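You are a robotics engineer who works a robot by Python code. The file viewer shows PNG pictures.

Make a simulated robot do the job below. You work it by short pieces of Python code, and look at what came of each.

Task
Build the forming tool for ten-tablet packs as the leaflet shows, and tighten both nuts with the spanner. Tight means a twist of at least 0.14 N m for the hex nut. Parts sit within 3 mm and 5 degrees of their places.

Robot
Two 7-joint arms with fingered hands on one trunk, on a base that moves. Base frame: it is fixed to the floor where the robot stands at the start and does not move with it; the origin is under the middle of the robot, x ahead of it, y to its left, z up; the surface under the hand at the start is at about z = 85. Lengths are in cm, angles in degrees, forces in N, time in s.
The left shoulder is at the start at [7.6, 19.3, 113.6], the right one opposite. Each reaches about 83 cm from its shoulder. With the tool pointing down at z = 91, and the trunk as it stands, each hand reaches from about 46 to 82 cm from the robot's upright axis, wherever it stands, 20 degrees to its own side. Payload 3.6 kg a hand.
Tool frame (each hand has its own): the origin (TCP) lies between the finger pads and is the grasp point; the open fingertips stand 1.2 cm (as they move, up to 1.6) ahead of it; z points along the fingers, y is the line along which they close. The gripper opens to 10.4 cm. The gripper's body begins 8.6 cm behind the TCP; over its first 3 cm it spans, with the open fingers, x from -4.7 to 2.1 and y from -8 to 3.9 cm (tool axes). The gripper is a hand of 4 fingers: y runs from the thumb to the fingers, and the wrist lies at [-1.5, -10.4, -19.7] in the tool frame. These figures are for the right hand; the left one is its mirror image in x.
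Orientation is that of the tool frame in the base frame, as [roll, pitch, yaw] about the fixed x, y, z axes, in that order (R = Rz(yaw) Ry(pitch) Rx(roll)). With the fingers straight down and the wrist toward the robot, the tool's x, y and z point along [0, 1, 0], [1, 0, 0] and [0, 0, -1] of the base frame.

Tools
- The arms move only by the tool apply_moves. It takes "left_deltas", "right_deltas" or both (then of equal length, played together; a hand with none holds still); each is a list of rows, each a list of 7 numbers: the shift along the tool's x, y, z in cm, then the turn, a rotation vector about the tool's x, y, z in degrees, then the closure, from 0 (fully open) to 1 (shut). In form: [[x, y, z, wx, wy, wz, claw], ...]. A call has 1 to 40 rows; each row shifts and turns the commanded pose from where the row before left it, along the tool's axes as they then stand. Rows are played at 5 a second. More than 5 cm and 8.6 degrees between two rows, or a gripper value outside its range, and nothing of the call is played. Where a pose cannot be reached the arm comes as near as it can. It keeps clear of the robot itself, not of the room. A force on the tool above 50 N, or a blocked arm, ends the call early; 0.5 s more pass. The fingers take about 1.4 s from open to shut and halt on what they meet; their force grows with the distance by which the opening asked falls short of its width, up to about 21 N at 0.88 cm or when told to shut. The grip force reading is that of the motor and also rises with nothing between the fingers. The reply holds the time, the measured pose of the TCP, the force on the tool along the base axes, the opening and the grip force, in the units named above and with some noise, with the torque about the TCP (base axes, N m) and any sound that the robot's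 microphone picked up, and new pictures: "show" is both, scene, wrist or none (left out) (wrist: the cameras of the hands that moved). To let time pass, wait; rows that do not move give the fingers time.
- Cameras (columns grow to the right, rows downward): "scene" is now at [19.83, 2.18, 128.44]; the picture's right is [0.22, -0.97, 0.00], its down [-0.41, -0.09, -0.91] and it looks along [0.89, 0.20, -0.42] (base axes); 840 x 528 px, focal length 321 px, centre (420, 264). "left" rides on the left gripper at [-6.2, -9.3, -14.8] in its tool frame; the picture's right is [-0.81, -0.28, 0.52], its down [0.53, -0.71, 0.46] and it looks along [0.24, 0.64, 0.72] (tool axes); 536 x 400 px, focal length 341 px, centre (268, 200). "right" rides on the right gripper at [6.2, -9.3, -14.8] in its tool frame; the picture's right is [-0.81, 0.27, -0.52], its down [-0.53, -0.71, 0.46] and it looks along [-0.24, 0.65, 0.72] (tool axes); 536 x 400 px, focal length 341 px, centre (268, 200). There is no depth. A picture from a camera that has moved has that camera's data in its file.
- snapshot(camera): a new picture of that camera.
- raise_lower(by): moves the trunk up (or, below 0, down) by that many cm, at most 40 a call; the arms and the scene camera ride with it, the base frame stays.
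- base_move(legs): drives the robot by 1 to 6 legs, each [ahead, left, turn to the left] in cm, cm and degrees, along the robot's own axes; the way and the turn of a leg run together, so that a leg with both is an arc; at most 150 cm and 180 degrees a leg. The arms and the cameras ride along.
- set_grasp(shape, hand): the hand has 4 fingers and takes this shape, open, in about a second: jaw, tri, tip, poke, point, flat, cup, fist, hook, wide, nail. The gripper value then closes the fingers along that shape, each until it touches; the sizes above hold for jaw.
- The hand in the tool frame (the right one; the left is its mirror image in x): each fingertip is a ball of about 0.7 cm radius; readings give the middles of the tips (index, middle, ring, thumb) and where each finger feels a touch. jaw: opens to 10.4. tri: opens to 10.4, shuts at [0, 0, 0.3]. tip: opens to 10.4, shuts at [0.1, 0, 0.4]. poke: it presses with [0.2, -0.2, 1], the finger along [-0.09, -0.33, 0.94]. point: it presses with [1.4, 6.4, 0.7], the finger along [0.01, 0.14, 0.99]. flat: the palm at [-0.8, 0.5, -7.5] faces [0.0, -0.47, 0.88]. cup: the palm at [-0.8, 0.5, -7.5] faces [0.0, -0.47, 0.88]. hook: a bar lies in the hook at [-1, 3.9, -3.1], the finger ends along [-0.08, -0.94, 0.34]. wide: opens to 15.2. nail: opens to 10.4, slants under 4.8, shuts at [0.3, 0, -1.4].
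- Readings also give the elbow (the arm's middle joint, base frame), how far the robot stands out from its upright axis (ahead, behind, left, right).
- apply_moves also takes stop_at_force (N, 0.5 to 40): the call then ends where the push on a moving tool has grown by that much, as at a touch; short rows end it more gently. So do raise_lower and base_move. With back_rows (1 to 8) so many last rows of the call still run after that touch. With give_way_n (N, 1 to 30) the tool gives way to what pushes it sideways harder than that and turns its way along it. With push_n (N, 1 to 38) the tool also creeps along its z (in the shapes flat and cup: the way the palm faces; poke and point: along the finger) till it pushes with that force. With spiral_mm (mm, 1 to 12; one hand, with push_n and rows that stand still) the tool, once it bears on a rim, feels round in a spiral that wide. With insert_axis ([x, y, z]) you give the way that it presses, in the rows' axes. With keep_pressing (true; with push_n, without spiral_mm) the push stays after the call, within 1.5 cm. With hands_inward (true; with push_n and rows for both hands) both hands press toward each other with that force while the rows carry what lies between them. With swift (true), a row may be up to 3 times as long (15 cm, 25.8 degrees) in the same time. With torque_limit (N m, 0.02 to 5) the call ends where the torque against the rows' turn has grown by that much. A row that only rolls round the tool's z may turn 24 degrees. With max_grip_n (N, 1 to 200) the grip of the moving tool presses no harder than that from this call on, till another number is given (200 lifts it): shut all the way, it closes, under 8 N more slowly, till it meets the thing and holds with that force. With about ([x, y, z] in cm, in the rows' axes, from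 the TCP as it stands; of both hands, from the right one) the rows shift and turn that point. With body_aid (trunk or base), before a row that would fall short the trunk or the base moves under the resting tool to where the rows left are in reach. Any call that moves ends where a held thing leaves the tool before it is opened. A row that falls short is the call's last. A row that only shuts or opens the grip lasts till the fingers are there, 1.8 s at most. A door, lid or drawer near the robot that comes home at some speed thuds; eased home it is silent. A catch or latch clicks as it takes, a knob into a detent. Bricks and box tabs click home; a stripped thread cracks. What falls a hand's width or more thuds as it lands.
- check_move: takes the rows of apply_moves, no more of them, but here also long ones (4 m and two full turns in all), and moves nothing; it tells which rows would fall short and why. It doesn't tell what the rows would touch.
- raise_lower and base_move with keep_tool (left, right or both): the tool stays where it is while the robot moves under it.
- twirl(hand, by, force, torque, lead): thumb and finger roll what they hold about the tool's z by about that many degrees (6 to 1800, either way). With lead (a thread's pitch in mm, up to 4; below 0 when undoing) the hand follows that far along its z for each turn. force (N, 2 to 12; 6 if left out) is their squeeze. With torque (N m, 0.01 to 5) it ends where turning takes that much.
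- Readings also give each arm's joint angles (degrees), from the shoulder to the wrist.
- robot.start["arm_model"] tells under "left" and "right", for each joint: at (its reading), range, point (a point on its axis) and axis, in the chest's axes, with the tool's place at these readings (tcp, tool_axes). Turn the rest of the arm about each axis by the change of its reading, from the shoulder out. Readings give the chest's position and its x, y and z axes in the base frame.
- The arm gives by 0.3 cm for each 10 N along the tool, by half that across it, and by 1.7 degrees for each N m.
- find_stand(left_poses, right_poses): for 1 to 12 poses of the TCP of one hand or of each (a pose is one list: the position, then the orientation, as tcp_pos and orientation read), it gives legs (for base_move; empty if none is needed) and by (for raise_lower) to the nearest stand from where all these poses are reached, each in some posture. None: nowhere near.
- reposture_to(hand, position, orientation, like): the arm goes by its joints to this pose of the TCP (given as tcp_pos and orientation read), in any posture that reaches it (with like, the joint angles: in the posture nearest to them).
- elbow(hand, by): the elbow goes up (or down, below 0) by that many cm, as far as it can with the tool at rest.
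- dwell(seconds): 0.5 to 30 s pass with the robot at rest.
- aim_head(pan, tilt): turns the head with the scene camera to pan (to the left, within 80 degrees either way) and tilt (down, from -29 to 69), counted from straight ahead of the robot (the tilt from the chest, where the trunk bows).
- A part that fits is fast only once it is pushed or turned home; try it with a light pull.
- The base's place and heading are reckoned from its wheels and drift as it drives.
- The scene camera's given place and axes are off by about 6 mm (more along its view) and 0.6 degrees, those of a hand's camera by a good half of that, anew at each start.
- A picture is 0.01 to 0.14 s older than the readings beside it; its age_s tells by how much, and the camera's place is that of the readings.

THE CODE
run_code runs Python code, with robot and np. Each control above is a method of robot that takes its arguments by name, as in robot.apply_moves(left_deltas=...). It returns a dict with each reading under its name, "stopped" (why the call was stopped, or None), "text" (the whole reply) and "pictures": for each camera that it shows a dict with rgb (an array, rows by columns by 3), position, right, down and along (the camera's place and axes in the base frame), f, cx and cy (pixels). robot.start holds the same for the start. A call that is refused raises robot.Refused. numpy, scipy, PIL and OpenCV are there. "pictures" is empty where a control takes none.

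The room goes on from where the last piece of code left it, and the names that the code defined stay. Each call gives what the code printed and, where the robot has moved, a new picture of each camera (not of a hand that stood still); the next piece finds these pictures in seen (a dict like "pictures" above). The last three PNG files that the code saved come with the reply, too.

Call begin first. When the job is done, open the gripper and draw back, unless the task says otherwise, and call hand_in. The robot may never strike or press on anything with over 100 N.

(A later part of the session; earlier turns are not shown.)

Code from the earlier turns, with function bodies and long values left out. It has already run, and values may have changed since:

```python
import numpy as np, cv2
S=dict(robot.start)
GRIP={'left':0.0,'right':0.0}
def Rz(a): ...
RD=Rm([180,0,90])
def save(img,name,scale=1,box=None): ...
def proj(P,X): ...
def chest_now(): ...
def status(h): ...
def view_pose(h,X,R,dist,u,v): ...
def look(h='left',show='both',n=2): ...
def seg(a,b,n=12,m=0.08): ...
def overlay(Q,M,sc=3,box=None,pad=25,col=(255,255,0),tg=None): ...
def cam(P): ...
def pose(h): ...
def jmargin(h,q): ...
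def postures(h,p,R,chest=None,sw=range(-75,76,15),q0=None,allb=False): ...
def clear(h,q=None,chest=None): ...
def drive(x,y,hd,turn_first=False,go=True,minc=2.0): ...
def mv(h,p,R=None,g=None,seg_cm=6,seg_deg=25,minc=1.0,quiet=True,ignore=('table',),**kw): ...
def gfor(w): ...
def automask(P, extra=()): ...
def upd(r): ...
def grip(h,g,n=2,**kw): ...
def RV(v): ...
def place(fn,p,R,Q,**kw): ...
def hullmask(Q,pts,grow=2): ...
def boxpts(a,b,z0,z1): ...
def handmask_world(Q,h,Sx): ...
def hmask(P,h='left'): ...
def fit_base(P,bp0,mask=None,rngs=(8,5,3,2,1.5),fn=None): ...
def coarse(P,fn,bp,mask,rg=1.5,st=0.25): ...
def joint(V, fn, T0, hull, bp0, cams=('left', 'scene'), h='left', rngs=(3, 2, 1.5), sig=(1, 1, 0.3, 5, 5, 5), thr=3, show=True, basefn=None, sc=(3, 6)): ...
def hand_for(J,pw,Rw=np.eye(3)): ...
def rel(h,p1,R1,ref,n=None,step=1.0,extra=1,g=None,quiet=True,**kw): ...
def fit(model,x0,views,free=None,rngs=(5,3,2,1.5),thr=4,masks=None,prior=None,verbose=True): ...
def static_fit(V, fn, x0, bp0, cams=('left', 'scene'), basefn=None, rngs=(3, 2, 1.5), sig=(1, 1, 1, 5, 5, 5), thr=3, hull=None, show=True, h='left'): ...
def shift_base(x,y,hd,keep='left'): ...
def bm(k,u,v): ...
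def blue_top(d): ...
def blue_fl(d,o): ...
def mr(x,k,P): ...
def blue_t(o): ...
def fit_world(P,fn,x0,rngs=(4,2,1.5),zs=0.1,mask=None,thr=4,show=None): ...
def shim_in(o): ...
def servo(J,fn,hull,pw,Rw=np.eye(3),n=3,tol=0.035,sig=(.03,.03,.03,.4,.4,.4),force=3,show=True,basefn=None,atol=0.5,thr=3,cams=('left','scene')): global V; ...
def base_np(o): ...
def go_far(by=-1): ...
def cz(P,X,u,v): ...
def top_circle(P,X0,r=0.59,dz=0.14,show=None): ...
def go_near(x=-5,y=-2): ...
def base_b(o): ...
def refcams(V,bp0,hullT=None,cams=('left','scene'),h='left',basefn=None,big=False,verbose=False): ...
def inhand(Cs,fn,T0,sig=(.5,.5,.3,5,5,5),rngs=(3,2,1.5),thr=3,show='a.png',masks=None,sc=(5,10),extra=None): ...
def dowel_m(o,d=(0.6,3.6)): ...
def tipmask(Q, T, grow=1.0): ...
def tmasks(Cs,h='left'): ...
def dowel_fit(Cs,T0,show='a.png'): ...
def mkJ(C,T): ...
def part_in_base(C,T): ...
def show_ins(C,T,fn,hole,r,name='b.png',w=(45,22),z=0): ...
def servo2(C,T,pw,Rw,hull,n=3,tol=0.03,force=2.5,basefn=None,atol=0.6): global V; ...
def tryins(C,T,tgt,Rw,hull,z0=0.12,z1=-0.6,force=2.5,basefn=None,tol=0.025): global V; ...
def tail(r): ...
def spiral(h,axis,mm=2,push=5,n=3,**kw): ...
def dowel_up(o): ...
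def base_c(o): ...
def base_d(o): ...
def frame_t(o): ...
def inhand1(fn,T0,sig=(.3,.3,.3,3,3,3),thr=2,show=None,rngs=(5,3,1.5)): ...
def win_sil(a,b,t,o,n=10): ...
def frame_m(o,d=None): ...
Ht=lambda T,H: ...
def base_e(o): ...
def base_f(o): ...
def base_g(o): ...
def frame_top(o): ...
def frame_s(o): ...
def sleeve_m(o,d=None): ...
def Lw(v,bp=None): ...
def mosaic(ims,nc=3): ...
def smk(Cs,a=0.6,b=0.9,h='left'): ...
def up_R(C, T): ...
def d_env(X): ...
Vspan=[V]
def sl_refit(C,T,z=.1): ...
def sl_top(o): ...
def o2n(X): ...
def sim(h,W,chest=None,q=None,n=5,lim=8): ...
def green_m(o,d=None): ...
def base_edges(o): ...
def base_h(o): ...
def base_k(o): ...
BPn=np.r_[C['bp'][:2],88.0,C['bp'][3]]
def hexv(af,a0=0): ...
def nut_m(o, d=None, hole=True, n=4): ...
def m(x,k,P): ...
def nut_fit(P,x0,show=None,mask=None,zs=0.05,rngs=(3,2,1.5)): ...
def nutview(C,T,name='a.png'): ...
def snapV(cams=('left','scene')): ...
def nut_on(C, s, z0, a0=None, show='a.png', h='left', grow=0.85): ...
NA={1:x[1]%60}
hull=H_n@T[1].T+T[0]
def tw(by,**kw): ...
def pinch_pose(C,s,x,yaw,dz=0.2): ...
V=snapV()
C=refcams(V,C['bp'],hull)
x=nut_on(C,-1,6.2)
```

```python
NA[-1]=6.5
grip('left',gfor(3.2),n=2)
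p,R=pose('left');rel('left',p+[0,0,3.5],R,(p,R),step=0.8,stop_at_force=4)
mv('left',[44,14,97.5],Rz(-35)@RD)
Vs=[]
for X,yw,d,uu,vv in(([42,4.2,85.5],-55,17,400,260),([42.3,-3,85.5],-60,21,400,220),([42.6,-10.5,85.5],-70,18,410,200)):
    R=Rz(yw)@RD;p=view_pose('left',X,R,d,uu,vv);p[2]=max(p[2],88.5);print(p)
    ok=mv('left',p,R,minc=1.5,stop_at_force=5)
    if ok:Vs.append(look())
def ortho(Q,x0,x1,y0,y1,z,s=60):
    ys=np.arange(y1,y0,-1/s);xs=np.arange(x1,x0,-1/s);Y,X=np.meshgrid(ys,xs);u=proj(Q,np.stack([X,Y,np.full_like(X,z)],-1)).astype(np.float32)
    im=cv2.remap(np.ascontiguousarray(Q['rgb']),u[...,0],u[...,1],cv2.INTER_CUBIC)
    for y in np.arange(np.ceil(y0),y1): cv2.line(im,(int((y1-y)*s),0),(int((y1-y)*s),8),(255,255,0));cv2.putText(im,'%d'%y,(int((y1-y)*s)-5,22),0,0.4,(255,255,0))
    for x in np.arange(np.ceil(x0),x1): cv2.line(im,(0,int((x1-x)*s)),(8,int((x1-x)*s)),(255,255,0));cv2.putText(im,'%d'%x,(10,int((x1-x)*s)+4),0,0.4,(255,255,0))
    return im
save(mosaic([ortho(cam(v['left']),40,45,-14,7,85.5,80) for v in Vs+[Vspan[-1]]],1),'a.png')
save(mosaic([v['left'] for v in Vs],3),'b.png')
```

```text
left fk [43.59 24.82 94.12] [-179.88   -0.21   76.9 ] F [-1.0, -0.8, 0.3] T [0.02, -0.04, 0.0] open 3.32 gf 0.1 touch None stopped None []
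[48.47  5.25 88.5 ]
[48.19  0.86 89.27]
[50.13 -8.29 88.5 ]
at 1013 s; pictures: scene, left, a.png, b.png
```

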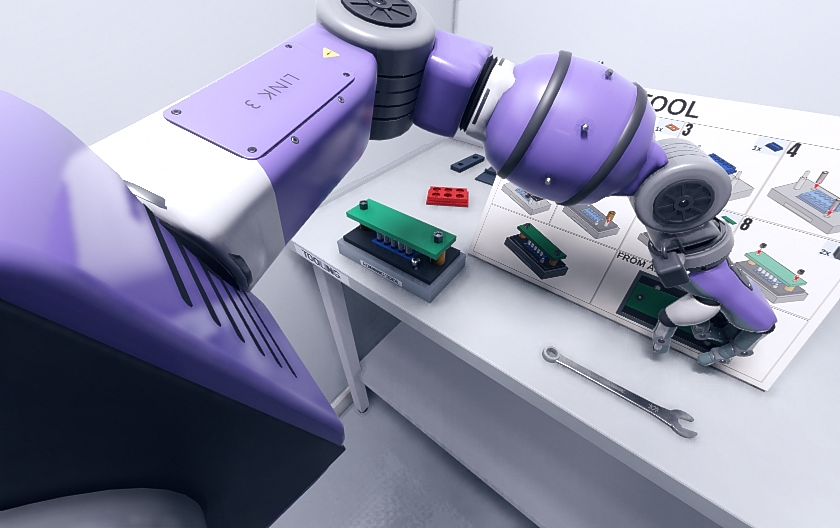

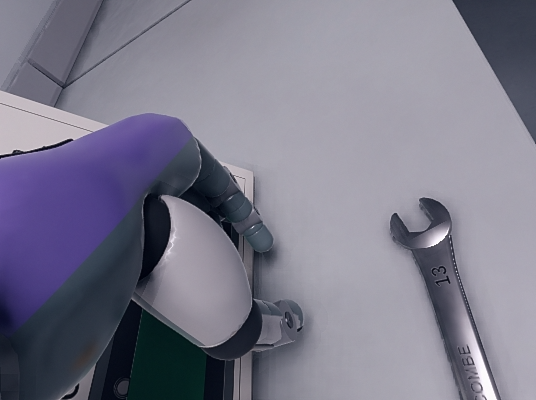

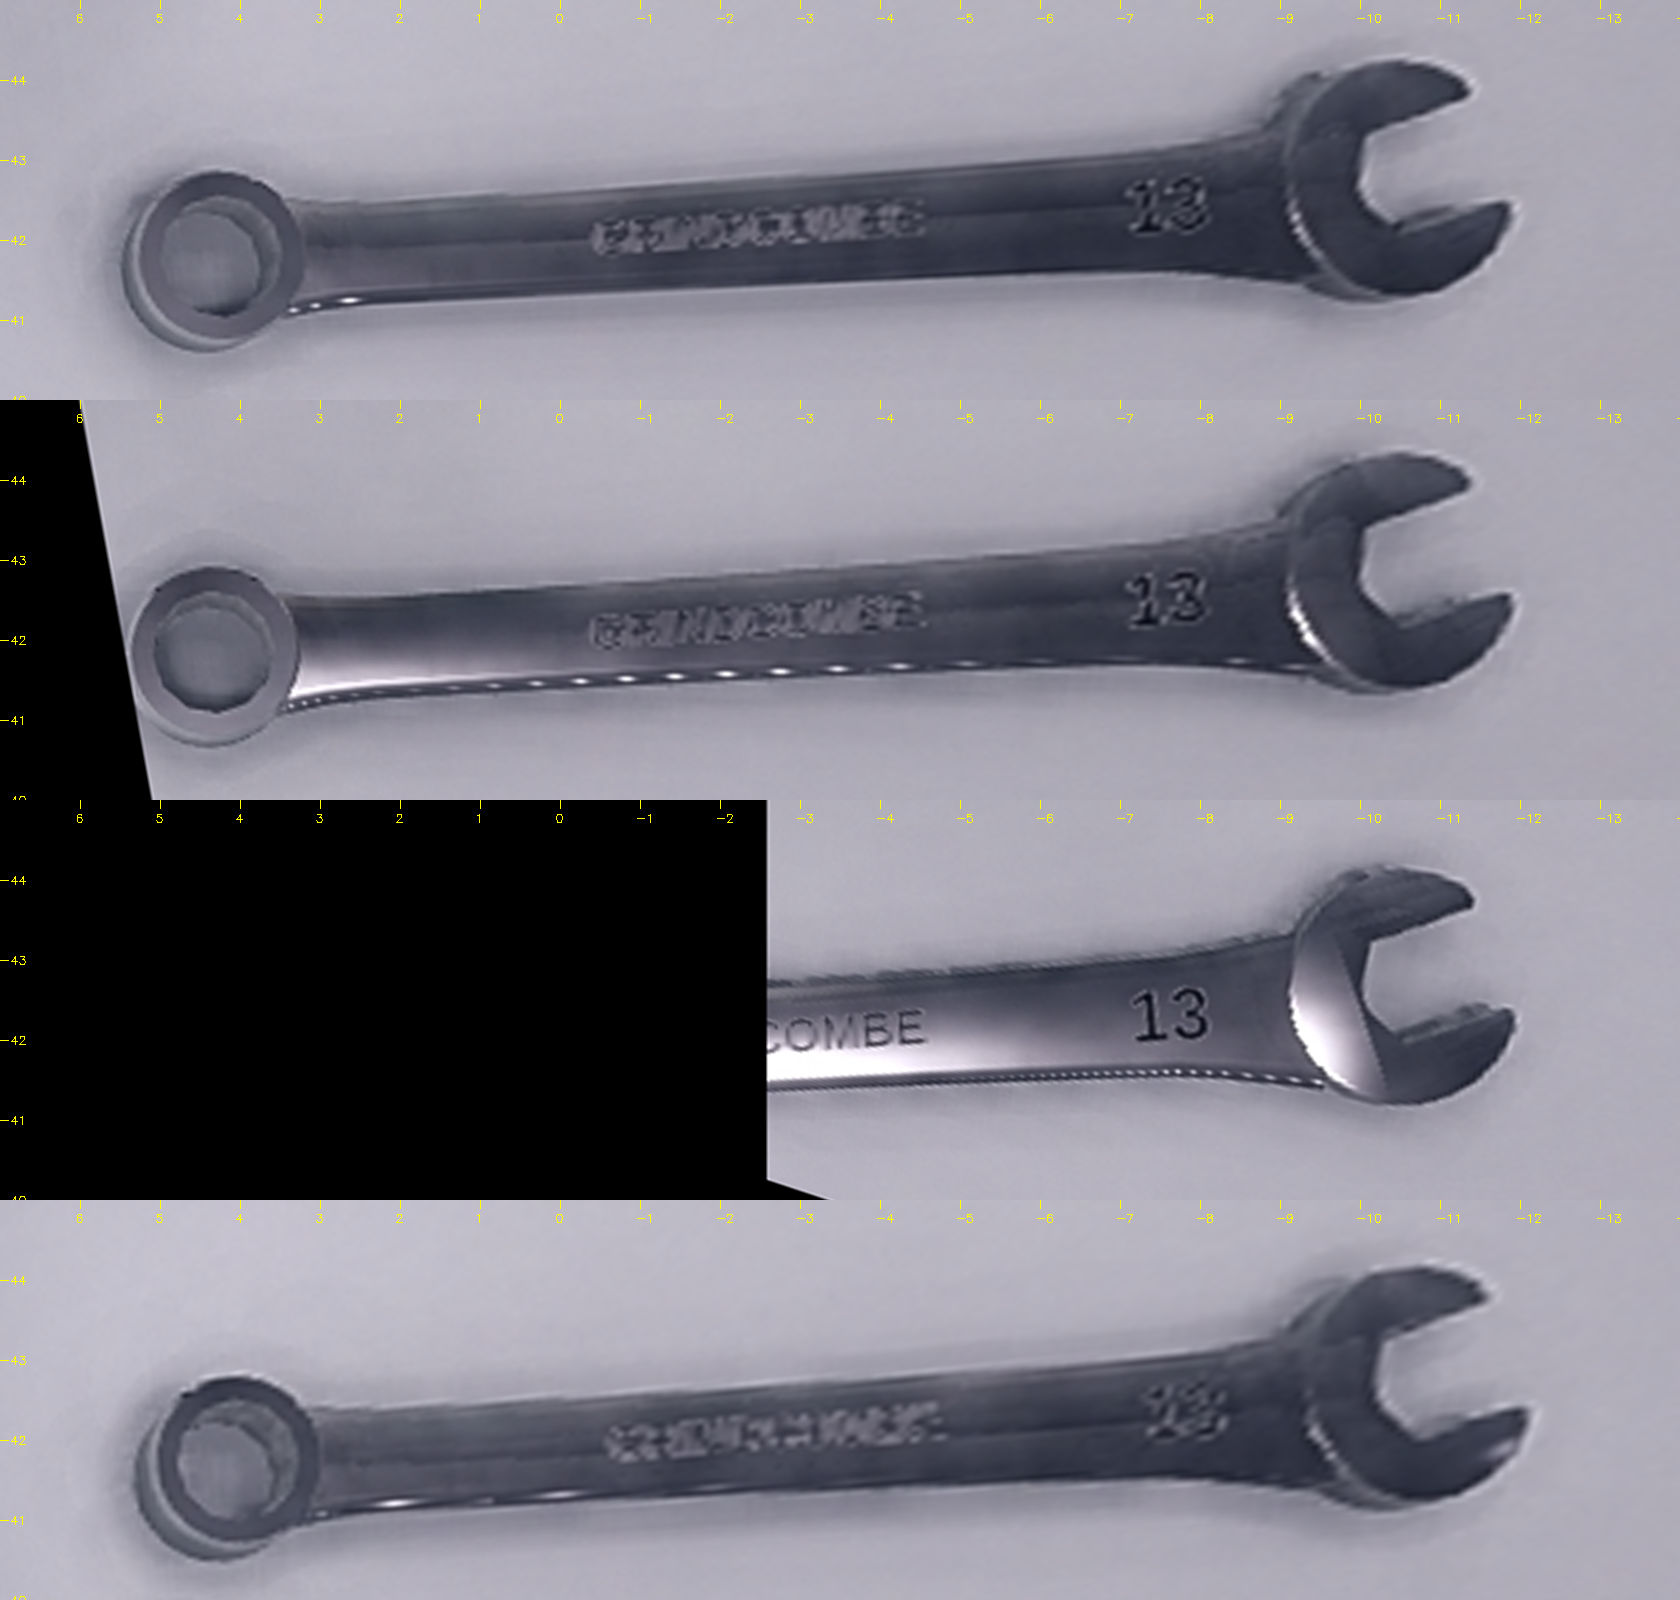

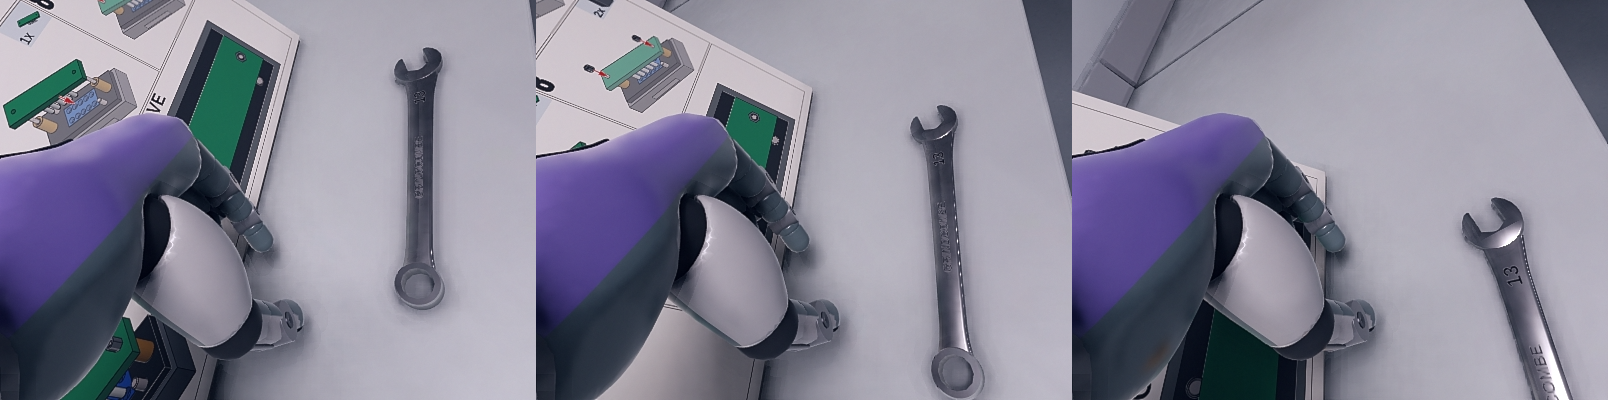

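```python
save(mosaic([ortho(cam(v['left']),40.8,44.8,-12.6,-8.2,85.5,200) for v in (Vs[2],Vs[1])],2),'a.png')
print([np.round(cam(v['left'])['position'],1) for v in Vs+Vspan])
save(mosaic([ortho(cam(v['left']),40.2,43.4,2.4,6,85.7,160) for v in (Vs[0],Vs[1],Vspan[-1])],3),'b.png')
Vn2=[v for v in Vspan[:6]]
save(mosaic([ortho(cam(v['left']),40.8,44.8,-12.6,-8.2,85.5,120) for v in Vn2],3),'c.png')
```

```text
[array([ 38.4,   8.8, 103.1]), array([ 38.6,   5.4, 104. ]), array([ 41.3,  -2.2, 103. ]), array([ 36.7,  -0.6, 108.7]), array([ 37.7,  -0.6, 104.9]), array([ 37.6,  -0.6, 102. ]), array([ 36.3,  -7. , 105.7]), array([ 39.6,  -1.1, 102.9]), array([ 39.5,  -1.3, 101. ]), array([ 36. ,  10.6, 105.7])]
at 1013 s; pictures: a.png, b.png, c.png
```

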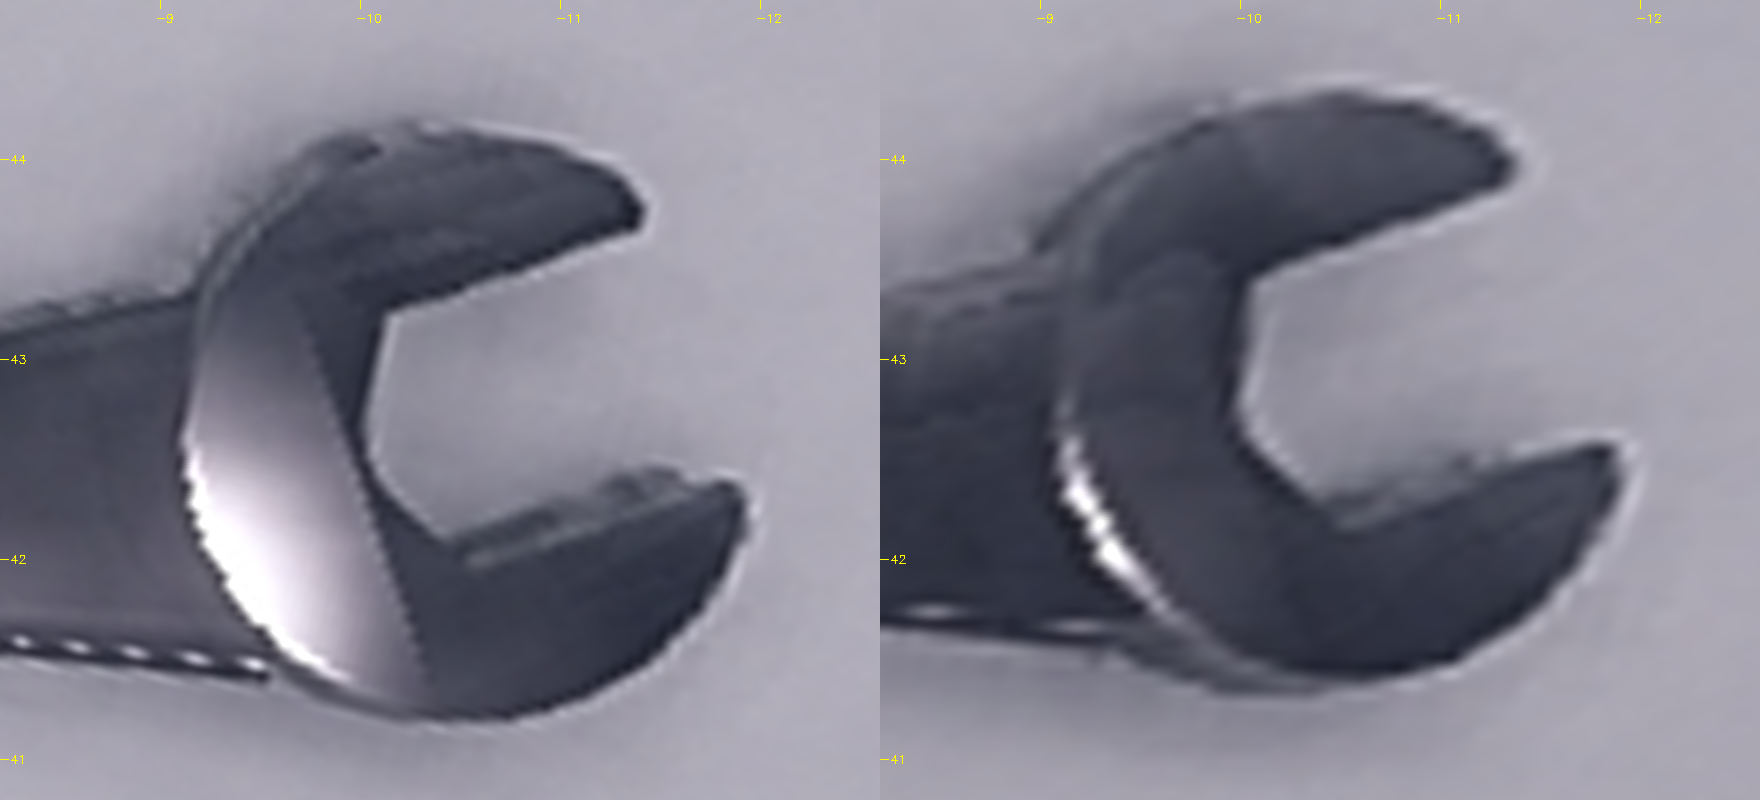

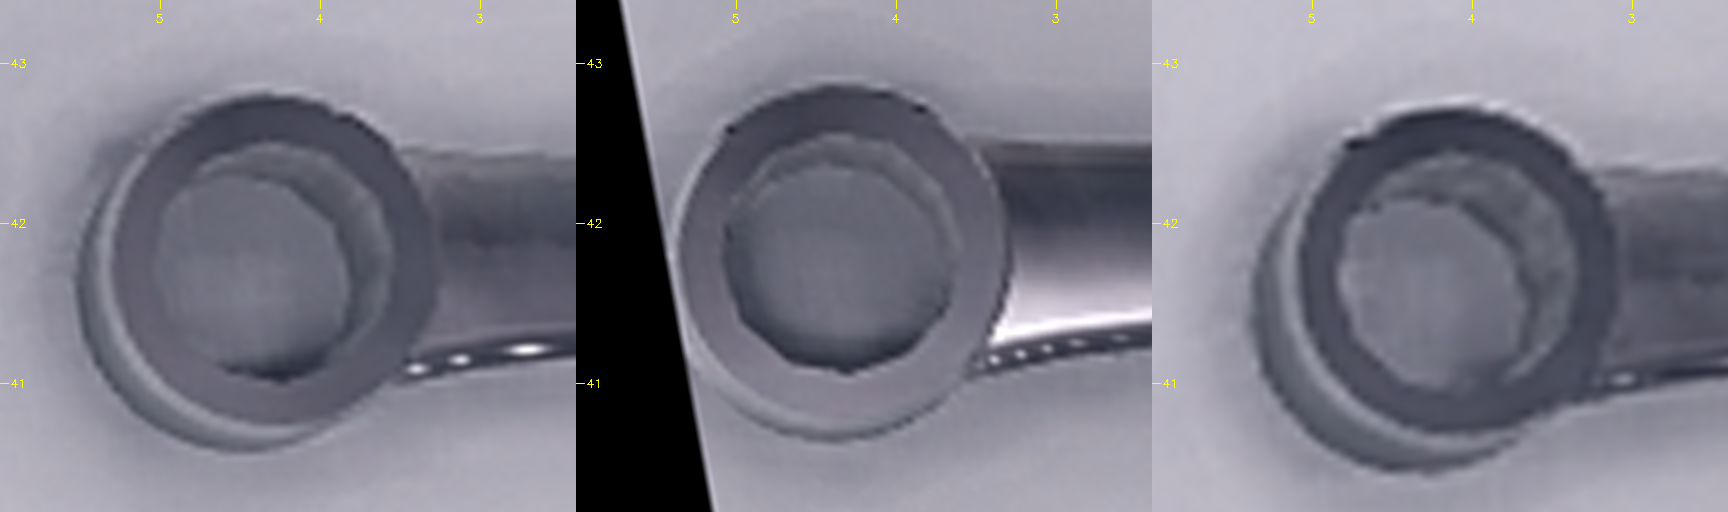

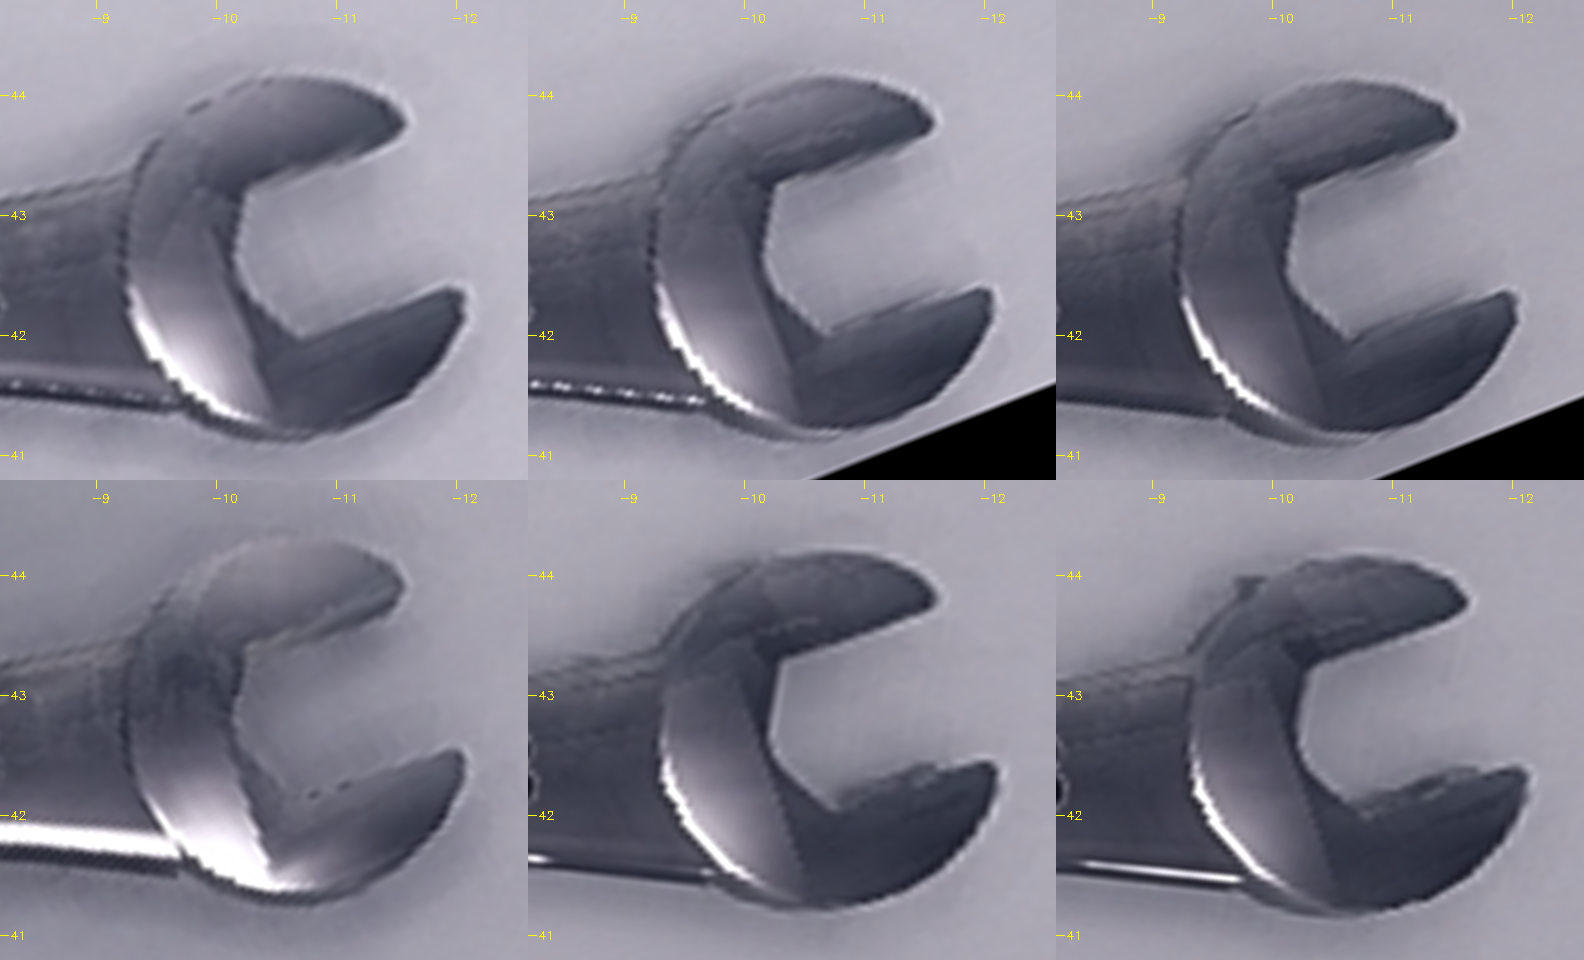

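```python
pk=np.array([(646,205),(625,180),(570,150),(500,133),(430,128),(370,143),(290,198),(235,250),(350,698),(430,718),(520,717),(600,693),(670,650),(720,590),(748,520)],float)
W_=np.stack([44.8-pk[:,1]/200,-8.2-pk[:,0]/200],1)-[42.71,-10.69];Lj=W_@Rz(-71.3)[:2,:2];print(np.round(Lj,2))
# half outline of the head in the jaw frame (x out of the jaw)
HO=np.array([(1.02,0.80),(0.85,1.02),(0.5,1.27),(0.1,1.42),(-0.3,1.46),(-0.7,1.36),(-1.05,1.15)])
SPD=dict(gap=0.675,th=0.55,zs0=-0.08,zs1=-0.48,rz0=0.15,rz1=-0.6,ro=1.02,ri=0.735,L=15.0,w=[0.6,0.6,0.63,0.69,0.8],ho=HO.copy(),off=15.0)
SS=[-13.2,-10.5,-7.5,-4.2,-2.3]
def sil_poly(Pts,side,z0,z1,o,n=3,m=0.2):
    L=[]
    for a,b in zip(Pts[:-1],Pts[1:]):
        d=b-a;nn=side*np.array([d[1],-d[0]]);z=z1 if (o[:2]-a)@nn>0 else z0
        L.append(seg([*a,z],[*b,z],n,m))
    return np.vstack(L)
def span_m(o,D=None,parts='hsr'):
    D=D or SPD;Rj=Rz(D['off'])[:2,:2];g=D['gap'];L=[]
    if 'h' in parts:
        for s in(1,-1):
            L.append(sil_poly((D['ho']*[1,s])@Rj.T,s,0,-D['th'],o,2,0.25))
            L.append(sil_poly(np.array([(-0.3,s*g),(0.88,s*g)])@Rj.T,s,0,-D['th'],o,8,0.05))
            L.append(sil_poly(np.array([(-0.69,s*0.12),(-0.41,s*0.6)])@Rj.T,s,0,-D['th'],o,3,0.15))
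    if 's' in parts:
        for s in(1,-1): L.append(sil_poly(np.stack([SS,s*np.array(D['w'])],1),-s,D['zs0'],D['zs1'],o,6,0.08))
    if 'r' in parts:
        t=np.radians(np.linspace(50,310,14));L.append(sil_poly(np.stack([-D['L']+D['ro']*np.cos(t),D['ro']*np.sin(t)],1),1,D['rz0'],D['rz1'],o,2,0.25))
    return np.vstack(L)
def unp(x):
    D=dict(SPD);D.update(gap=x[4],th=x[5],zs0=x[6],zs1=x[7],rz0=x[8],rz1=x[9],ro=x[10],L=x[11],off=x[12],w=x[13:18],ho=HO*(1+x[18:25,None]));return D
Ps=[v['left'] for v in Vs+[Vspan[i] for i in(0,2,3,5,6)]];n=len(Ps)
def m(x,k,P):
    Q=cam(P);D=unp(x);o=x[25+3*k:28+3*k]+(np.r_[x[-2:],0] if k>=3 else 0);return Q,place(lambda o_:span_m(o_,D),x[:3]+o,Rz(x[3]),Q)
x0=np.r_[42.74,-10.68,85.55,-86.3,0.675,.55,-.08,-.48,.15,-.6,1.02,15,15,SPD['w'],np.zeros(7),np.zeros(3*n),-0.03,-0.18]
xs=fit(m,x0,Ps,masks=[automask(P) for P in Ps],rngs=(3,2,1.5),thr=3,prior=lambda x:0.4*np.r_[x[25:-2]/0.05,(x[2]-x[5]-85.02)/0.05,x[18:25]/0.1,(x[2]+x[9]-85.0)/0.1])
print(xs[:25],xs[25:],fit.sd[:18])
save(mosaic([overlay(*m(xs,k,Ps[k]),4,pad=10) for k in (0,1,2,6)],4),'a.png')
```

```text
[[ 1.04  0.77]
 [ 0.98  0.92]
 [ 0.77  1.15]
 [ 0.47  1.35]
 [ 0.14  1.48]
 [-0.17  1.51]
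 [-0.63  1.38]
 [-0.98  1.22]
 [-1.15 -1.09]
 [-0.8  -1.31]
 [-0.38 -1.45]
 [ 0.04 -1.47]
 [ 0.44 -1.37]
 [ 0.78 -1.17]
 [ 1.02 -0.88]]
n [107, 97, 62, 85, 76, 59, 49, 112] med [0.22 0.29 0.33 0.2  0.24 0.33 0.22 0.19]
[ 42.72 -10.5   85.68 -86.65   0.7    0.6   -0.87  -1.12  -0.65  -1.15   1.14  14.7   15.44   0.66   0.65   0.68   0.71   0.77   0.01   0.04   0.04   0.02
   0.01  -0.    -0.02] [-0.    0.02 -0.03  0.07  0.07 -0.03 -0.06 -0.09  0.03 -0.02 -0.   -0.01 -0.05  0.05 -0.01  0.12 -0.03  0.05 -0.02 -0.04 -0.01 -0.02  0.02 -0.05  0.   -0.24] [0.03 0.04 0.04 0.03 0.   0.03 0.03 0.04 0.05 0.05 0.01 0.04 0.34 0.01 0.01 0.01 0.01 0.01]
at 1013 s; pictures: a.png
```

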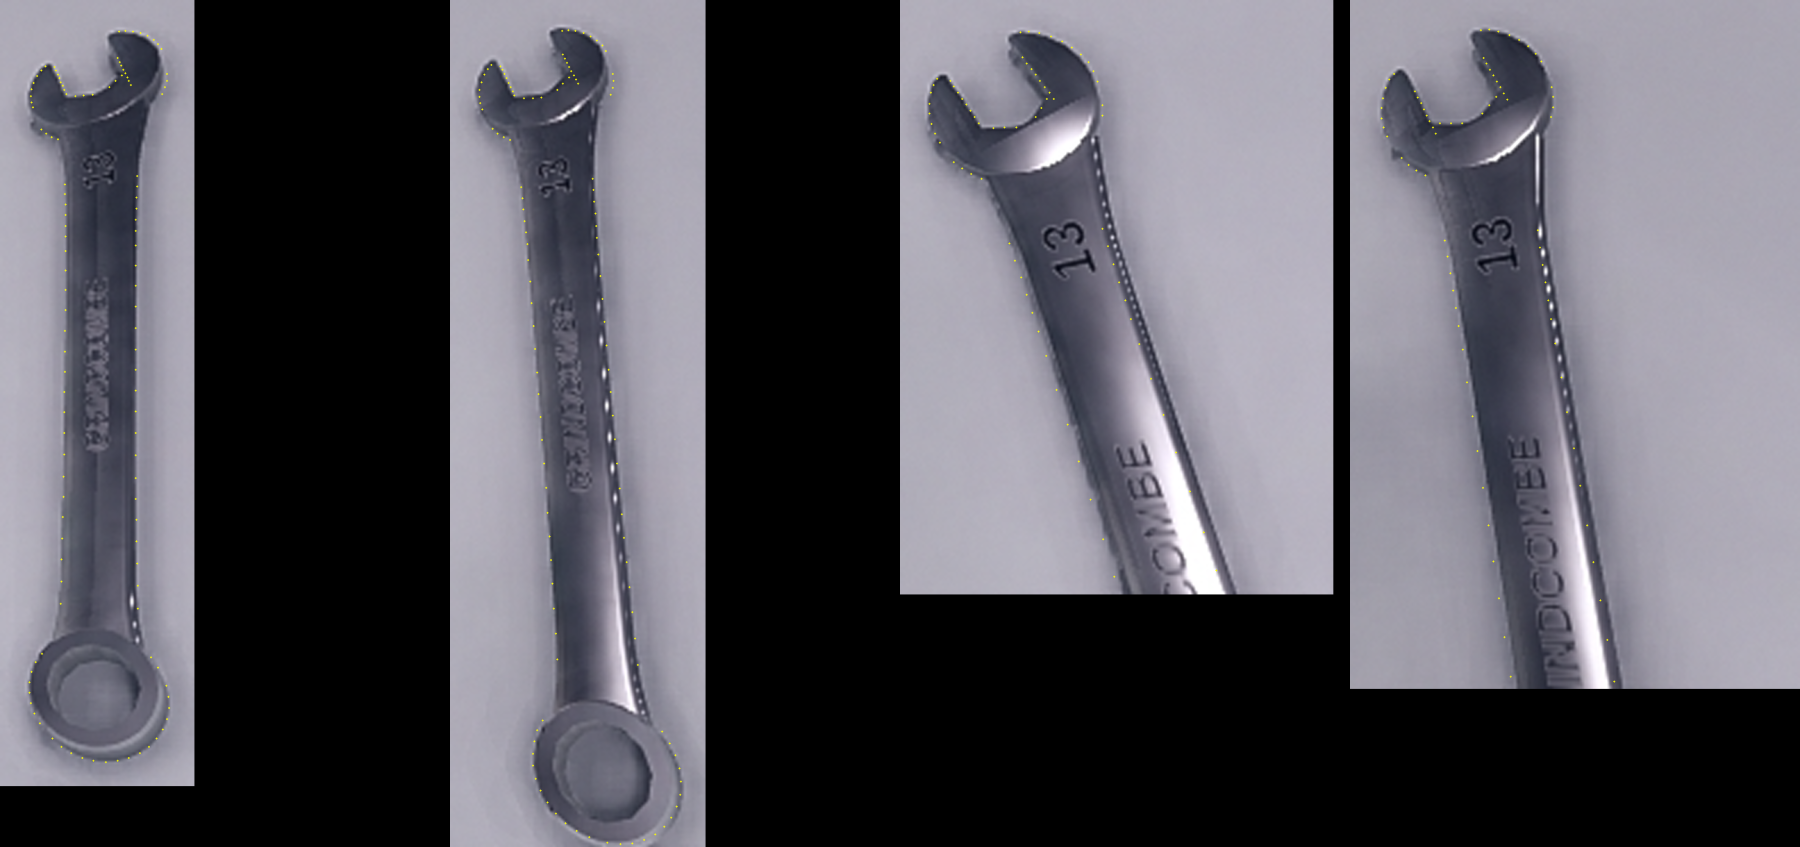

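```python
SP0=dict(O=np.array([42.71,-10.67,85.58]),yaw=-86.5,BP=BPn.copy())
mv('left',[46,-2,97],Rz(-55)@RD);mv('left',[43,10,99],Rz(-20)@RD);status('left')
c,Rc=chest_now();bx,by,hd=S['robot x, y, heading']
def ch_for(x,y,h):
    T_=Rz(h-hd);return np.array([x,y,0])+T_@(c-[bx,by,0]),T_@Rc
items=[('pick',[42.3,-4,85.3],3.5)]+[('n%d_%d'%(s,yw),Lw([0,s*7.6,5.5])+Rz(yw+90)@np.array([6.7,0,0]),yw) for s in(1,-1) for yw in(110,80,50,20)]
for st in((-6,-13,-9.6),(-10,-13,-9.6),(-8,-18,-9.6)):
    ch=ch_for(*st);print(st)
    for nme,p,yw in items:
        L=[]
        for s_,q in postures('left',p,Rz(yw)@RD,ch,sw=(0,15,30,45),q0=[0,90,50,110,60,-80,60]):
            L.append((s_,round(min(v[0] for k,v in clear('left',q,ch).items() if k!='table')),round(jmargin('left',q).min())))
        print('  ',nme,L)
```

```text
q [-7.7, 115.9, 51.0, 133.4, 77.6, -61.3, 60.8] elbow [21.49, 40.82, 122.14] {'leaf': (12.9, 'tip'), 'lwall': (12.8, 'elbow'), 'bwall': (48.7, 'hand3'), 'table': (12.9, 'tip')}
(-6, -13, -9.6)
   pick [(0, 8, -2), (15, 8, 8), (30, 8, 8), (45, 8, 1)]
   n1_110 [(0, 15, -11), (15, 15, -65), (30, 15, -78), (45, 15, -87)]
   n1_80 [(0, 14, 1), (15, 14, -33), (30, 14, -55), (45, 14, -70)]
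   n1_50 [(0, 11, 3), (15, 11, -24), (30, 11, -45), (45, 11, -62)]
   n1_20 [(0, 10, 2), (15, 10, -24), (30, 10, -46), (45, 10, -63)]
   n-1_110 [(0, 14, -11), (15, 14, 2), (30, 14, 14), (45, 14, 15)]
   n-1_80 [(0, 16, 0), (15, 16, -74), (30, 16, -81), (45, 16, -87)]
   n-1_50 [(0, 15, 0), (15, 15, -38), (30, 15, -59), (45, 15, -72)]
   n-1_20 [(0, 13, 2), (15, 13, -30), (30, 13, -52), (45, 13, -67)]
(-10, -13, -9.6)
   pick [(0, 8, -1), (15, 8, 17), (30, 8, 11), (45, 8, 1)]
   n1_110 [(0, 15, 0), (15, 15, 11), (30, 15, 23), (45, 15, 22)]
   n1_80 [(0, 14, -4), (15, 14, -49), (30, 14, -68), (45, 14, -80)]
   n1_50 [(0, 11, 1), (15, 11, -33), (30, 11, -55), (45, 11, -71)]
   n1_20 [(0, 10, -1), (15, 10, -35), (30, 10, -58), (45, 10, -74)]
   n-1_110 [(0, 14, -10), (15, 14, 2), (30, 14, 15), (45, 14, 14)]
   n-1_80 [(0, 16, 3), (15, 16, 15), (30, 16, 22), (45, 16, 17)]
   n-1_50 [(0, 15, -6), (15, 15, -55), (30, 15, -71), (45, 15, -81)]
   n-1_20 [(0, 13, -2), (15, 13, -43), (30, 13, -64), (45, 13, -77)]
(-8, -18, -9.6)
   pick [(0, 8, -5), (15, 8, 11), (30, 8, 11), (45, 8, 9)]
   n1_110 [(0, 15, -2), (15, 15, -71), (30, 15, -83), (45, 15, -91)]
   n1_80 [(0, 14, 0), (15, 14, -37), (30, 14, -59), (45, 14, -74)]
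   n1_50 [(0, 11, 2), (15, 11, -28), (30, 11, -50), (45, 11, -67)]
   n1_20 [(0, 10, -1), (15, 10, -32), (30, 10, -55), (45, 10, -71)]
   n-1_110 [(0, 14, -8), (15, 14, 4), (30, 14, 17), (45, 14, 17)]
   n-1_80 [(0, 16, -12), (15, 16, -64), (30, 16, -77), (45, 16, -85)]
   n-1_50 [(0, 15, 0), (15, 15, -37), (30, 15, -58), (45, 15, -72)]
   n-1_20 [(0, 13, 1), (15, 13, -32), (30, 13, -54), (45, 13, -70)]
at 1017 s; pictures: scene, left
```

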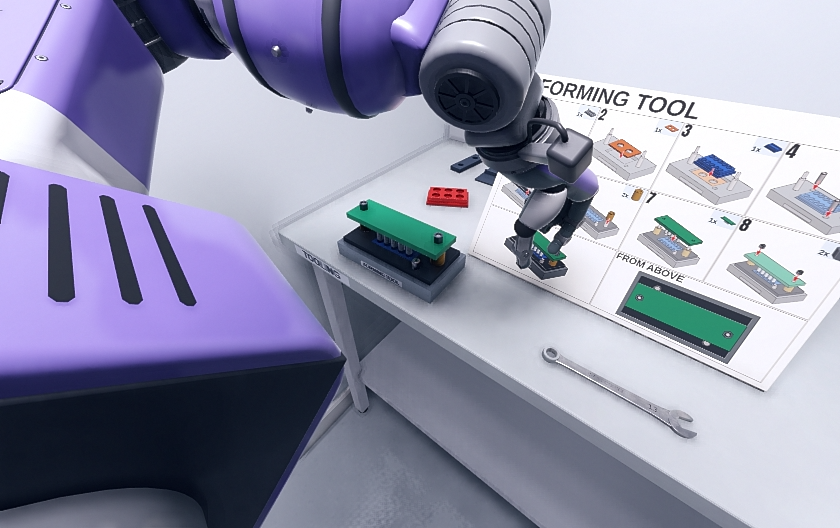

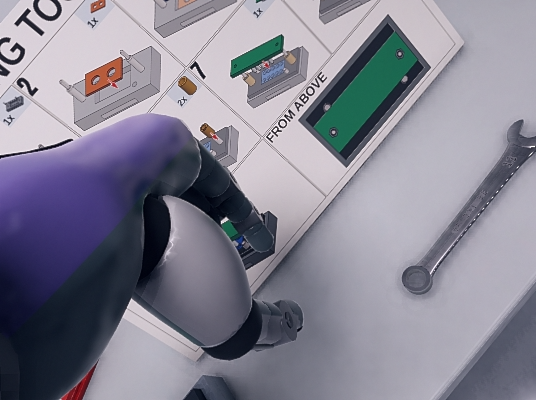

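```python
ch=ch_for(-11,-13,-9.6)
for nme,p,yw in items:
    L=[]
    for s_,q in postures('left',p,Rz(yw)@RD,ch,sw=(45,30,15),q0=[0,100,40,110,60,-80,60]):
        L.append((s_,round(min(v[0] for k,v in clear('left',q,ch).items() if k!='table')),round(jmargin('left',q).min())))
    print('  ',nme,L)
r=drive(-11,-13,-9.6)
status('left');print(pose('left')[0])
r=upd(robot.set_grasp(shape='nail',hand='left'));GRIP['left']=0.0
grip('left',gfor(2.5),n=3)
r=upd(robot.aim_head(pan=40,tilt=42))
V=look()
```

```text
pick [(45, 8, 1), (30, 8, 11), (15, 8, 19)]
   n1_110 [(45, 15, 22), (30, 15, 23), (15, 15, 11)]
   n1_80 [(45, 14, 22), (30, 14, 32), (15, 14, 31)]
   n1_50 [(45, 11, 23), (30, 11, 31), (15, 11, 38)]
   n1_20 [(45, 10, 28), (30, 10, 35), (15, 10, 41)]
   n-1_110 [(45, 14, 13), (30, 14, 15), (15, 14, 2)]
   n-1_80 [(45, 16, 17), (30, 16, 24), (15, 16, 16)]
   n-1_50 [(45, 15, 18), (30, 15, 24), (15, 15, 24)]
   n-1_20 [(45, 13, 21), (30, 13, 31), (15, 13, 34)]
drive clearance {}
base [-10.67, -13.52, -9.9] None []
  q [-7.7, 116.1, 51.0, 133.3, 77.7, -61.3, 60.7] elbow [16.38, 28.81, 121.84] {'leaf': (17.8, 'tip'), 'lwall': (24.7, 'elbow'), 'bwall': (54.4, 'hand3'), 'table': (12.9, 'tip')}
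[37.69 -1.82 99.08]
left fk [37.64 -1.98 99.17] [-179.73   -0.54   69.96] F [-0.4, -0.7, -0.5] T [0.01, 0.0, -0.01] open 2.49 gf 0.1 touch None stopped None []
at 1024 s; pictures: scene, right, left
```

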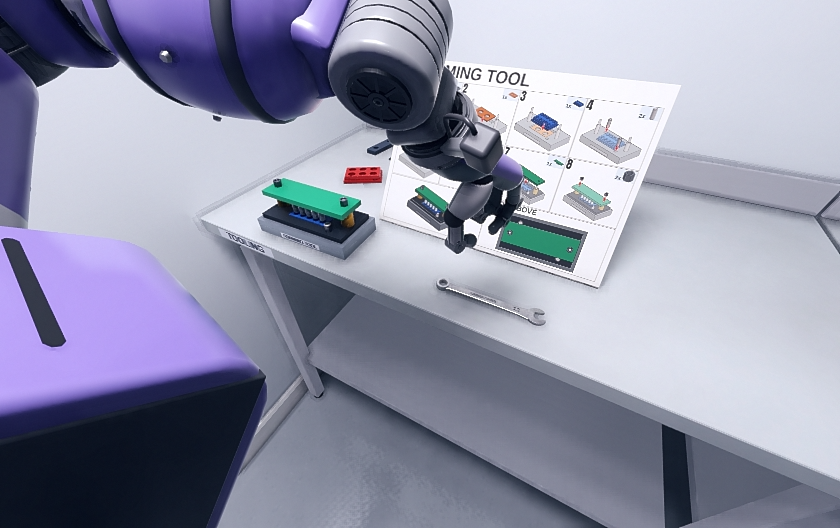

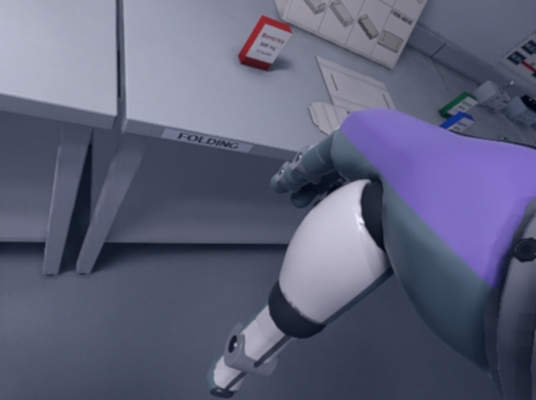

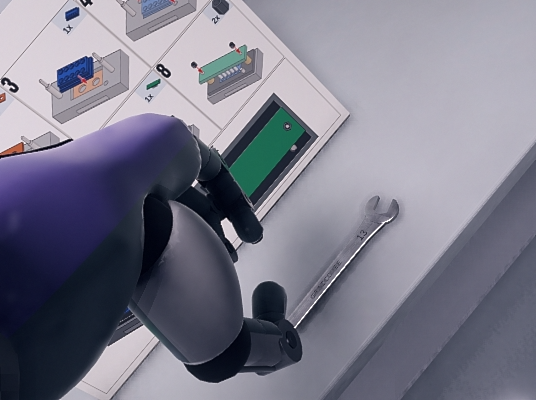

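```python
def top_poly(Pts,z,n=3,m=0.2): return np.vstack([seg([*a,z],[*b,z],n,m) for a,b in zip(Pts[:-1],Pts[1:])])
def span_m(o,D=None,parts='hsr'):
    D=D or SPD;Rj=Rz(D['off'])[:2,:2];g=D['gap'];L=[]
    if 'h' in parts:
        for s in(1,-1):
            L.append(top_poly((D['ho'][:5]*[1,s])@Rj.T,0,3,0.17))
            L.append(top_poly(np.array([(-0.3,s*g),(0.88,s*g)])@Rj.T,0,8,0.05))
            L.append(top_poly(np.array([(-0.69+D['td'],s*0.12),(-0.41+D['td'],s*0.6)])@Rj.T,0,4,0.12))
    if 's' in parts:
        for s in(1,-1): L.append(sil_poly(np.stack([SS,s*np.array(D['w'])],1),-s,D['zs0'],D['zs1'],o,6,0.08))
    if 'r' in parts:
        t=np.radians(np.linspace(50,310,14));L.append(sil_poly(np.stack([-D['L']+D['ro']*np.cos(t),D['ro']*np.sin(t)],1),1,D['rz0'],D['rz1'],o,2,0.25))
    return np.vstack(L)
SPD.update(zs0=-0.12,zs1=-0.4,rz0=0.2,rz1=-0.55,td=0.0)
def unp(x):
    D=dict(SPD);D.update(gap=x[4],td=x[5],ro=x[6],L=x[7],off=x[8],w=x[9:14],ho=HO*(1+x[14:21,None]));return D
def m(x,k,P):
    Q=cam(P);D=unp(x);o=x[21+3*k:24+3*k]+(np.r_[x[-2:],0] if k>=3 else 0);return Q,place(lambda o_:span_m(o_,D),x[:3]+o,Rz(x[3]),Q)
x0=np.r_[42.74,-10.6,85.58,-86.5,0.675,0,1.02,15,15,SPD['w'],np.zeros(7),np.zeros(3*n),-0.03,-0.2]
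xs=fit(m,x0,Ps,masks=[automask(P) for P in Ps],rngs=(3,2,1.5),thr=3,prior=lambda x:0.4*np.r_[x[21:-2]/0.05,(x[2]-85.6)/0.02,x[14:21]/0.1,x[5]/0.02])
print(xs[:21],xs[21:]);SPD=unp(xs)
save(mosaic([overlay(*m(xs,k,Ps[k]),4,pad=10) for k in (0,1,2,6)],4),'a.png')
Rg=Rz(3.5)@RD
mv('left',[42.3,-4,90],Rg);status('left')
V=look();P=V['left'];mk=automask(P)
b=coarse(P,span_m,np.r_[xs[:3],xs[3]],mk,rg=2.0,st=0.1);print(b)
x=fit_world(P,span_m,b,rngs=(4,2,1.5),zs=0.05,thr=3,show='b.png')
```

```text
n [96, 101, 63, 82, 85, 64, 70, 99] med [0.17 0.29 0.23 0.18 0.22 0.24 0.21 0.17]
[ 42.78 -10.57  85.59 -85.88   0.67   0.05   1.08  14.91  14.94   0.63   0.62   0.56   0.67   0.81   0.06   0.06   0.05   0.03  -0.     0.    -0.  ] [ 0.01  0.03 -0.04  0.08  0.01 -0.03 -0.1  -0.04 -0.01 -0.02  0.    0.02 -0.05  0.03 -0.02  0.1  -0.02  0.05 -0.03 -0.03  0.02 -0.01  0.02 -0.02 -0.06 -0.17]
  q [-24.8, 132.9, 47.8, 126.2, 57.7, -65.2, 100.5] elbow [23.55, 21.83, 121.78] {'leaf': (10.0, 'hand3'), 'lwall': (32.1, 'elbow'), 'bwall': (50.0, 'hand3'), 'table': (5.5, 'tip')}
[ 42.68 -10.87  85.59 -85.88]
n [61] med [0.13]
fit [ 42.65 -10.89  85.58 -86.05]
at 1026 s; pictures: scene, left, a.png, b.png
```

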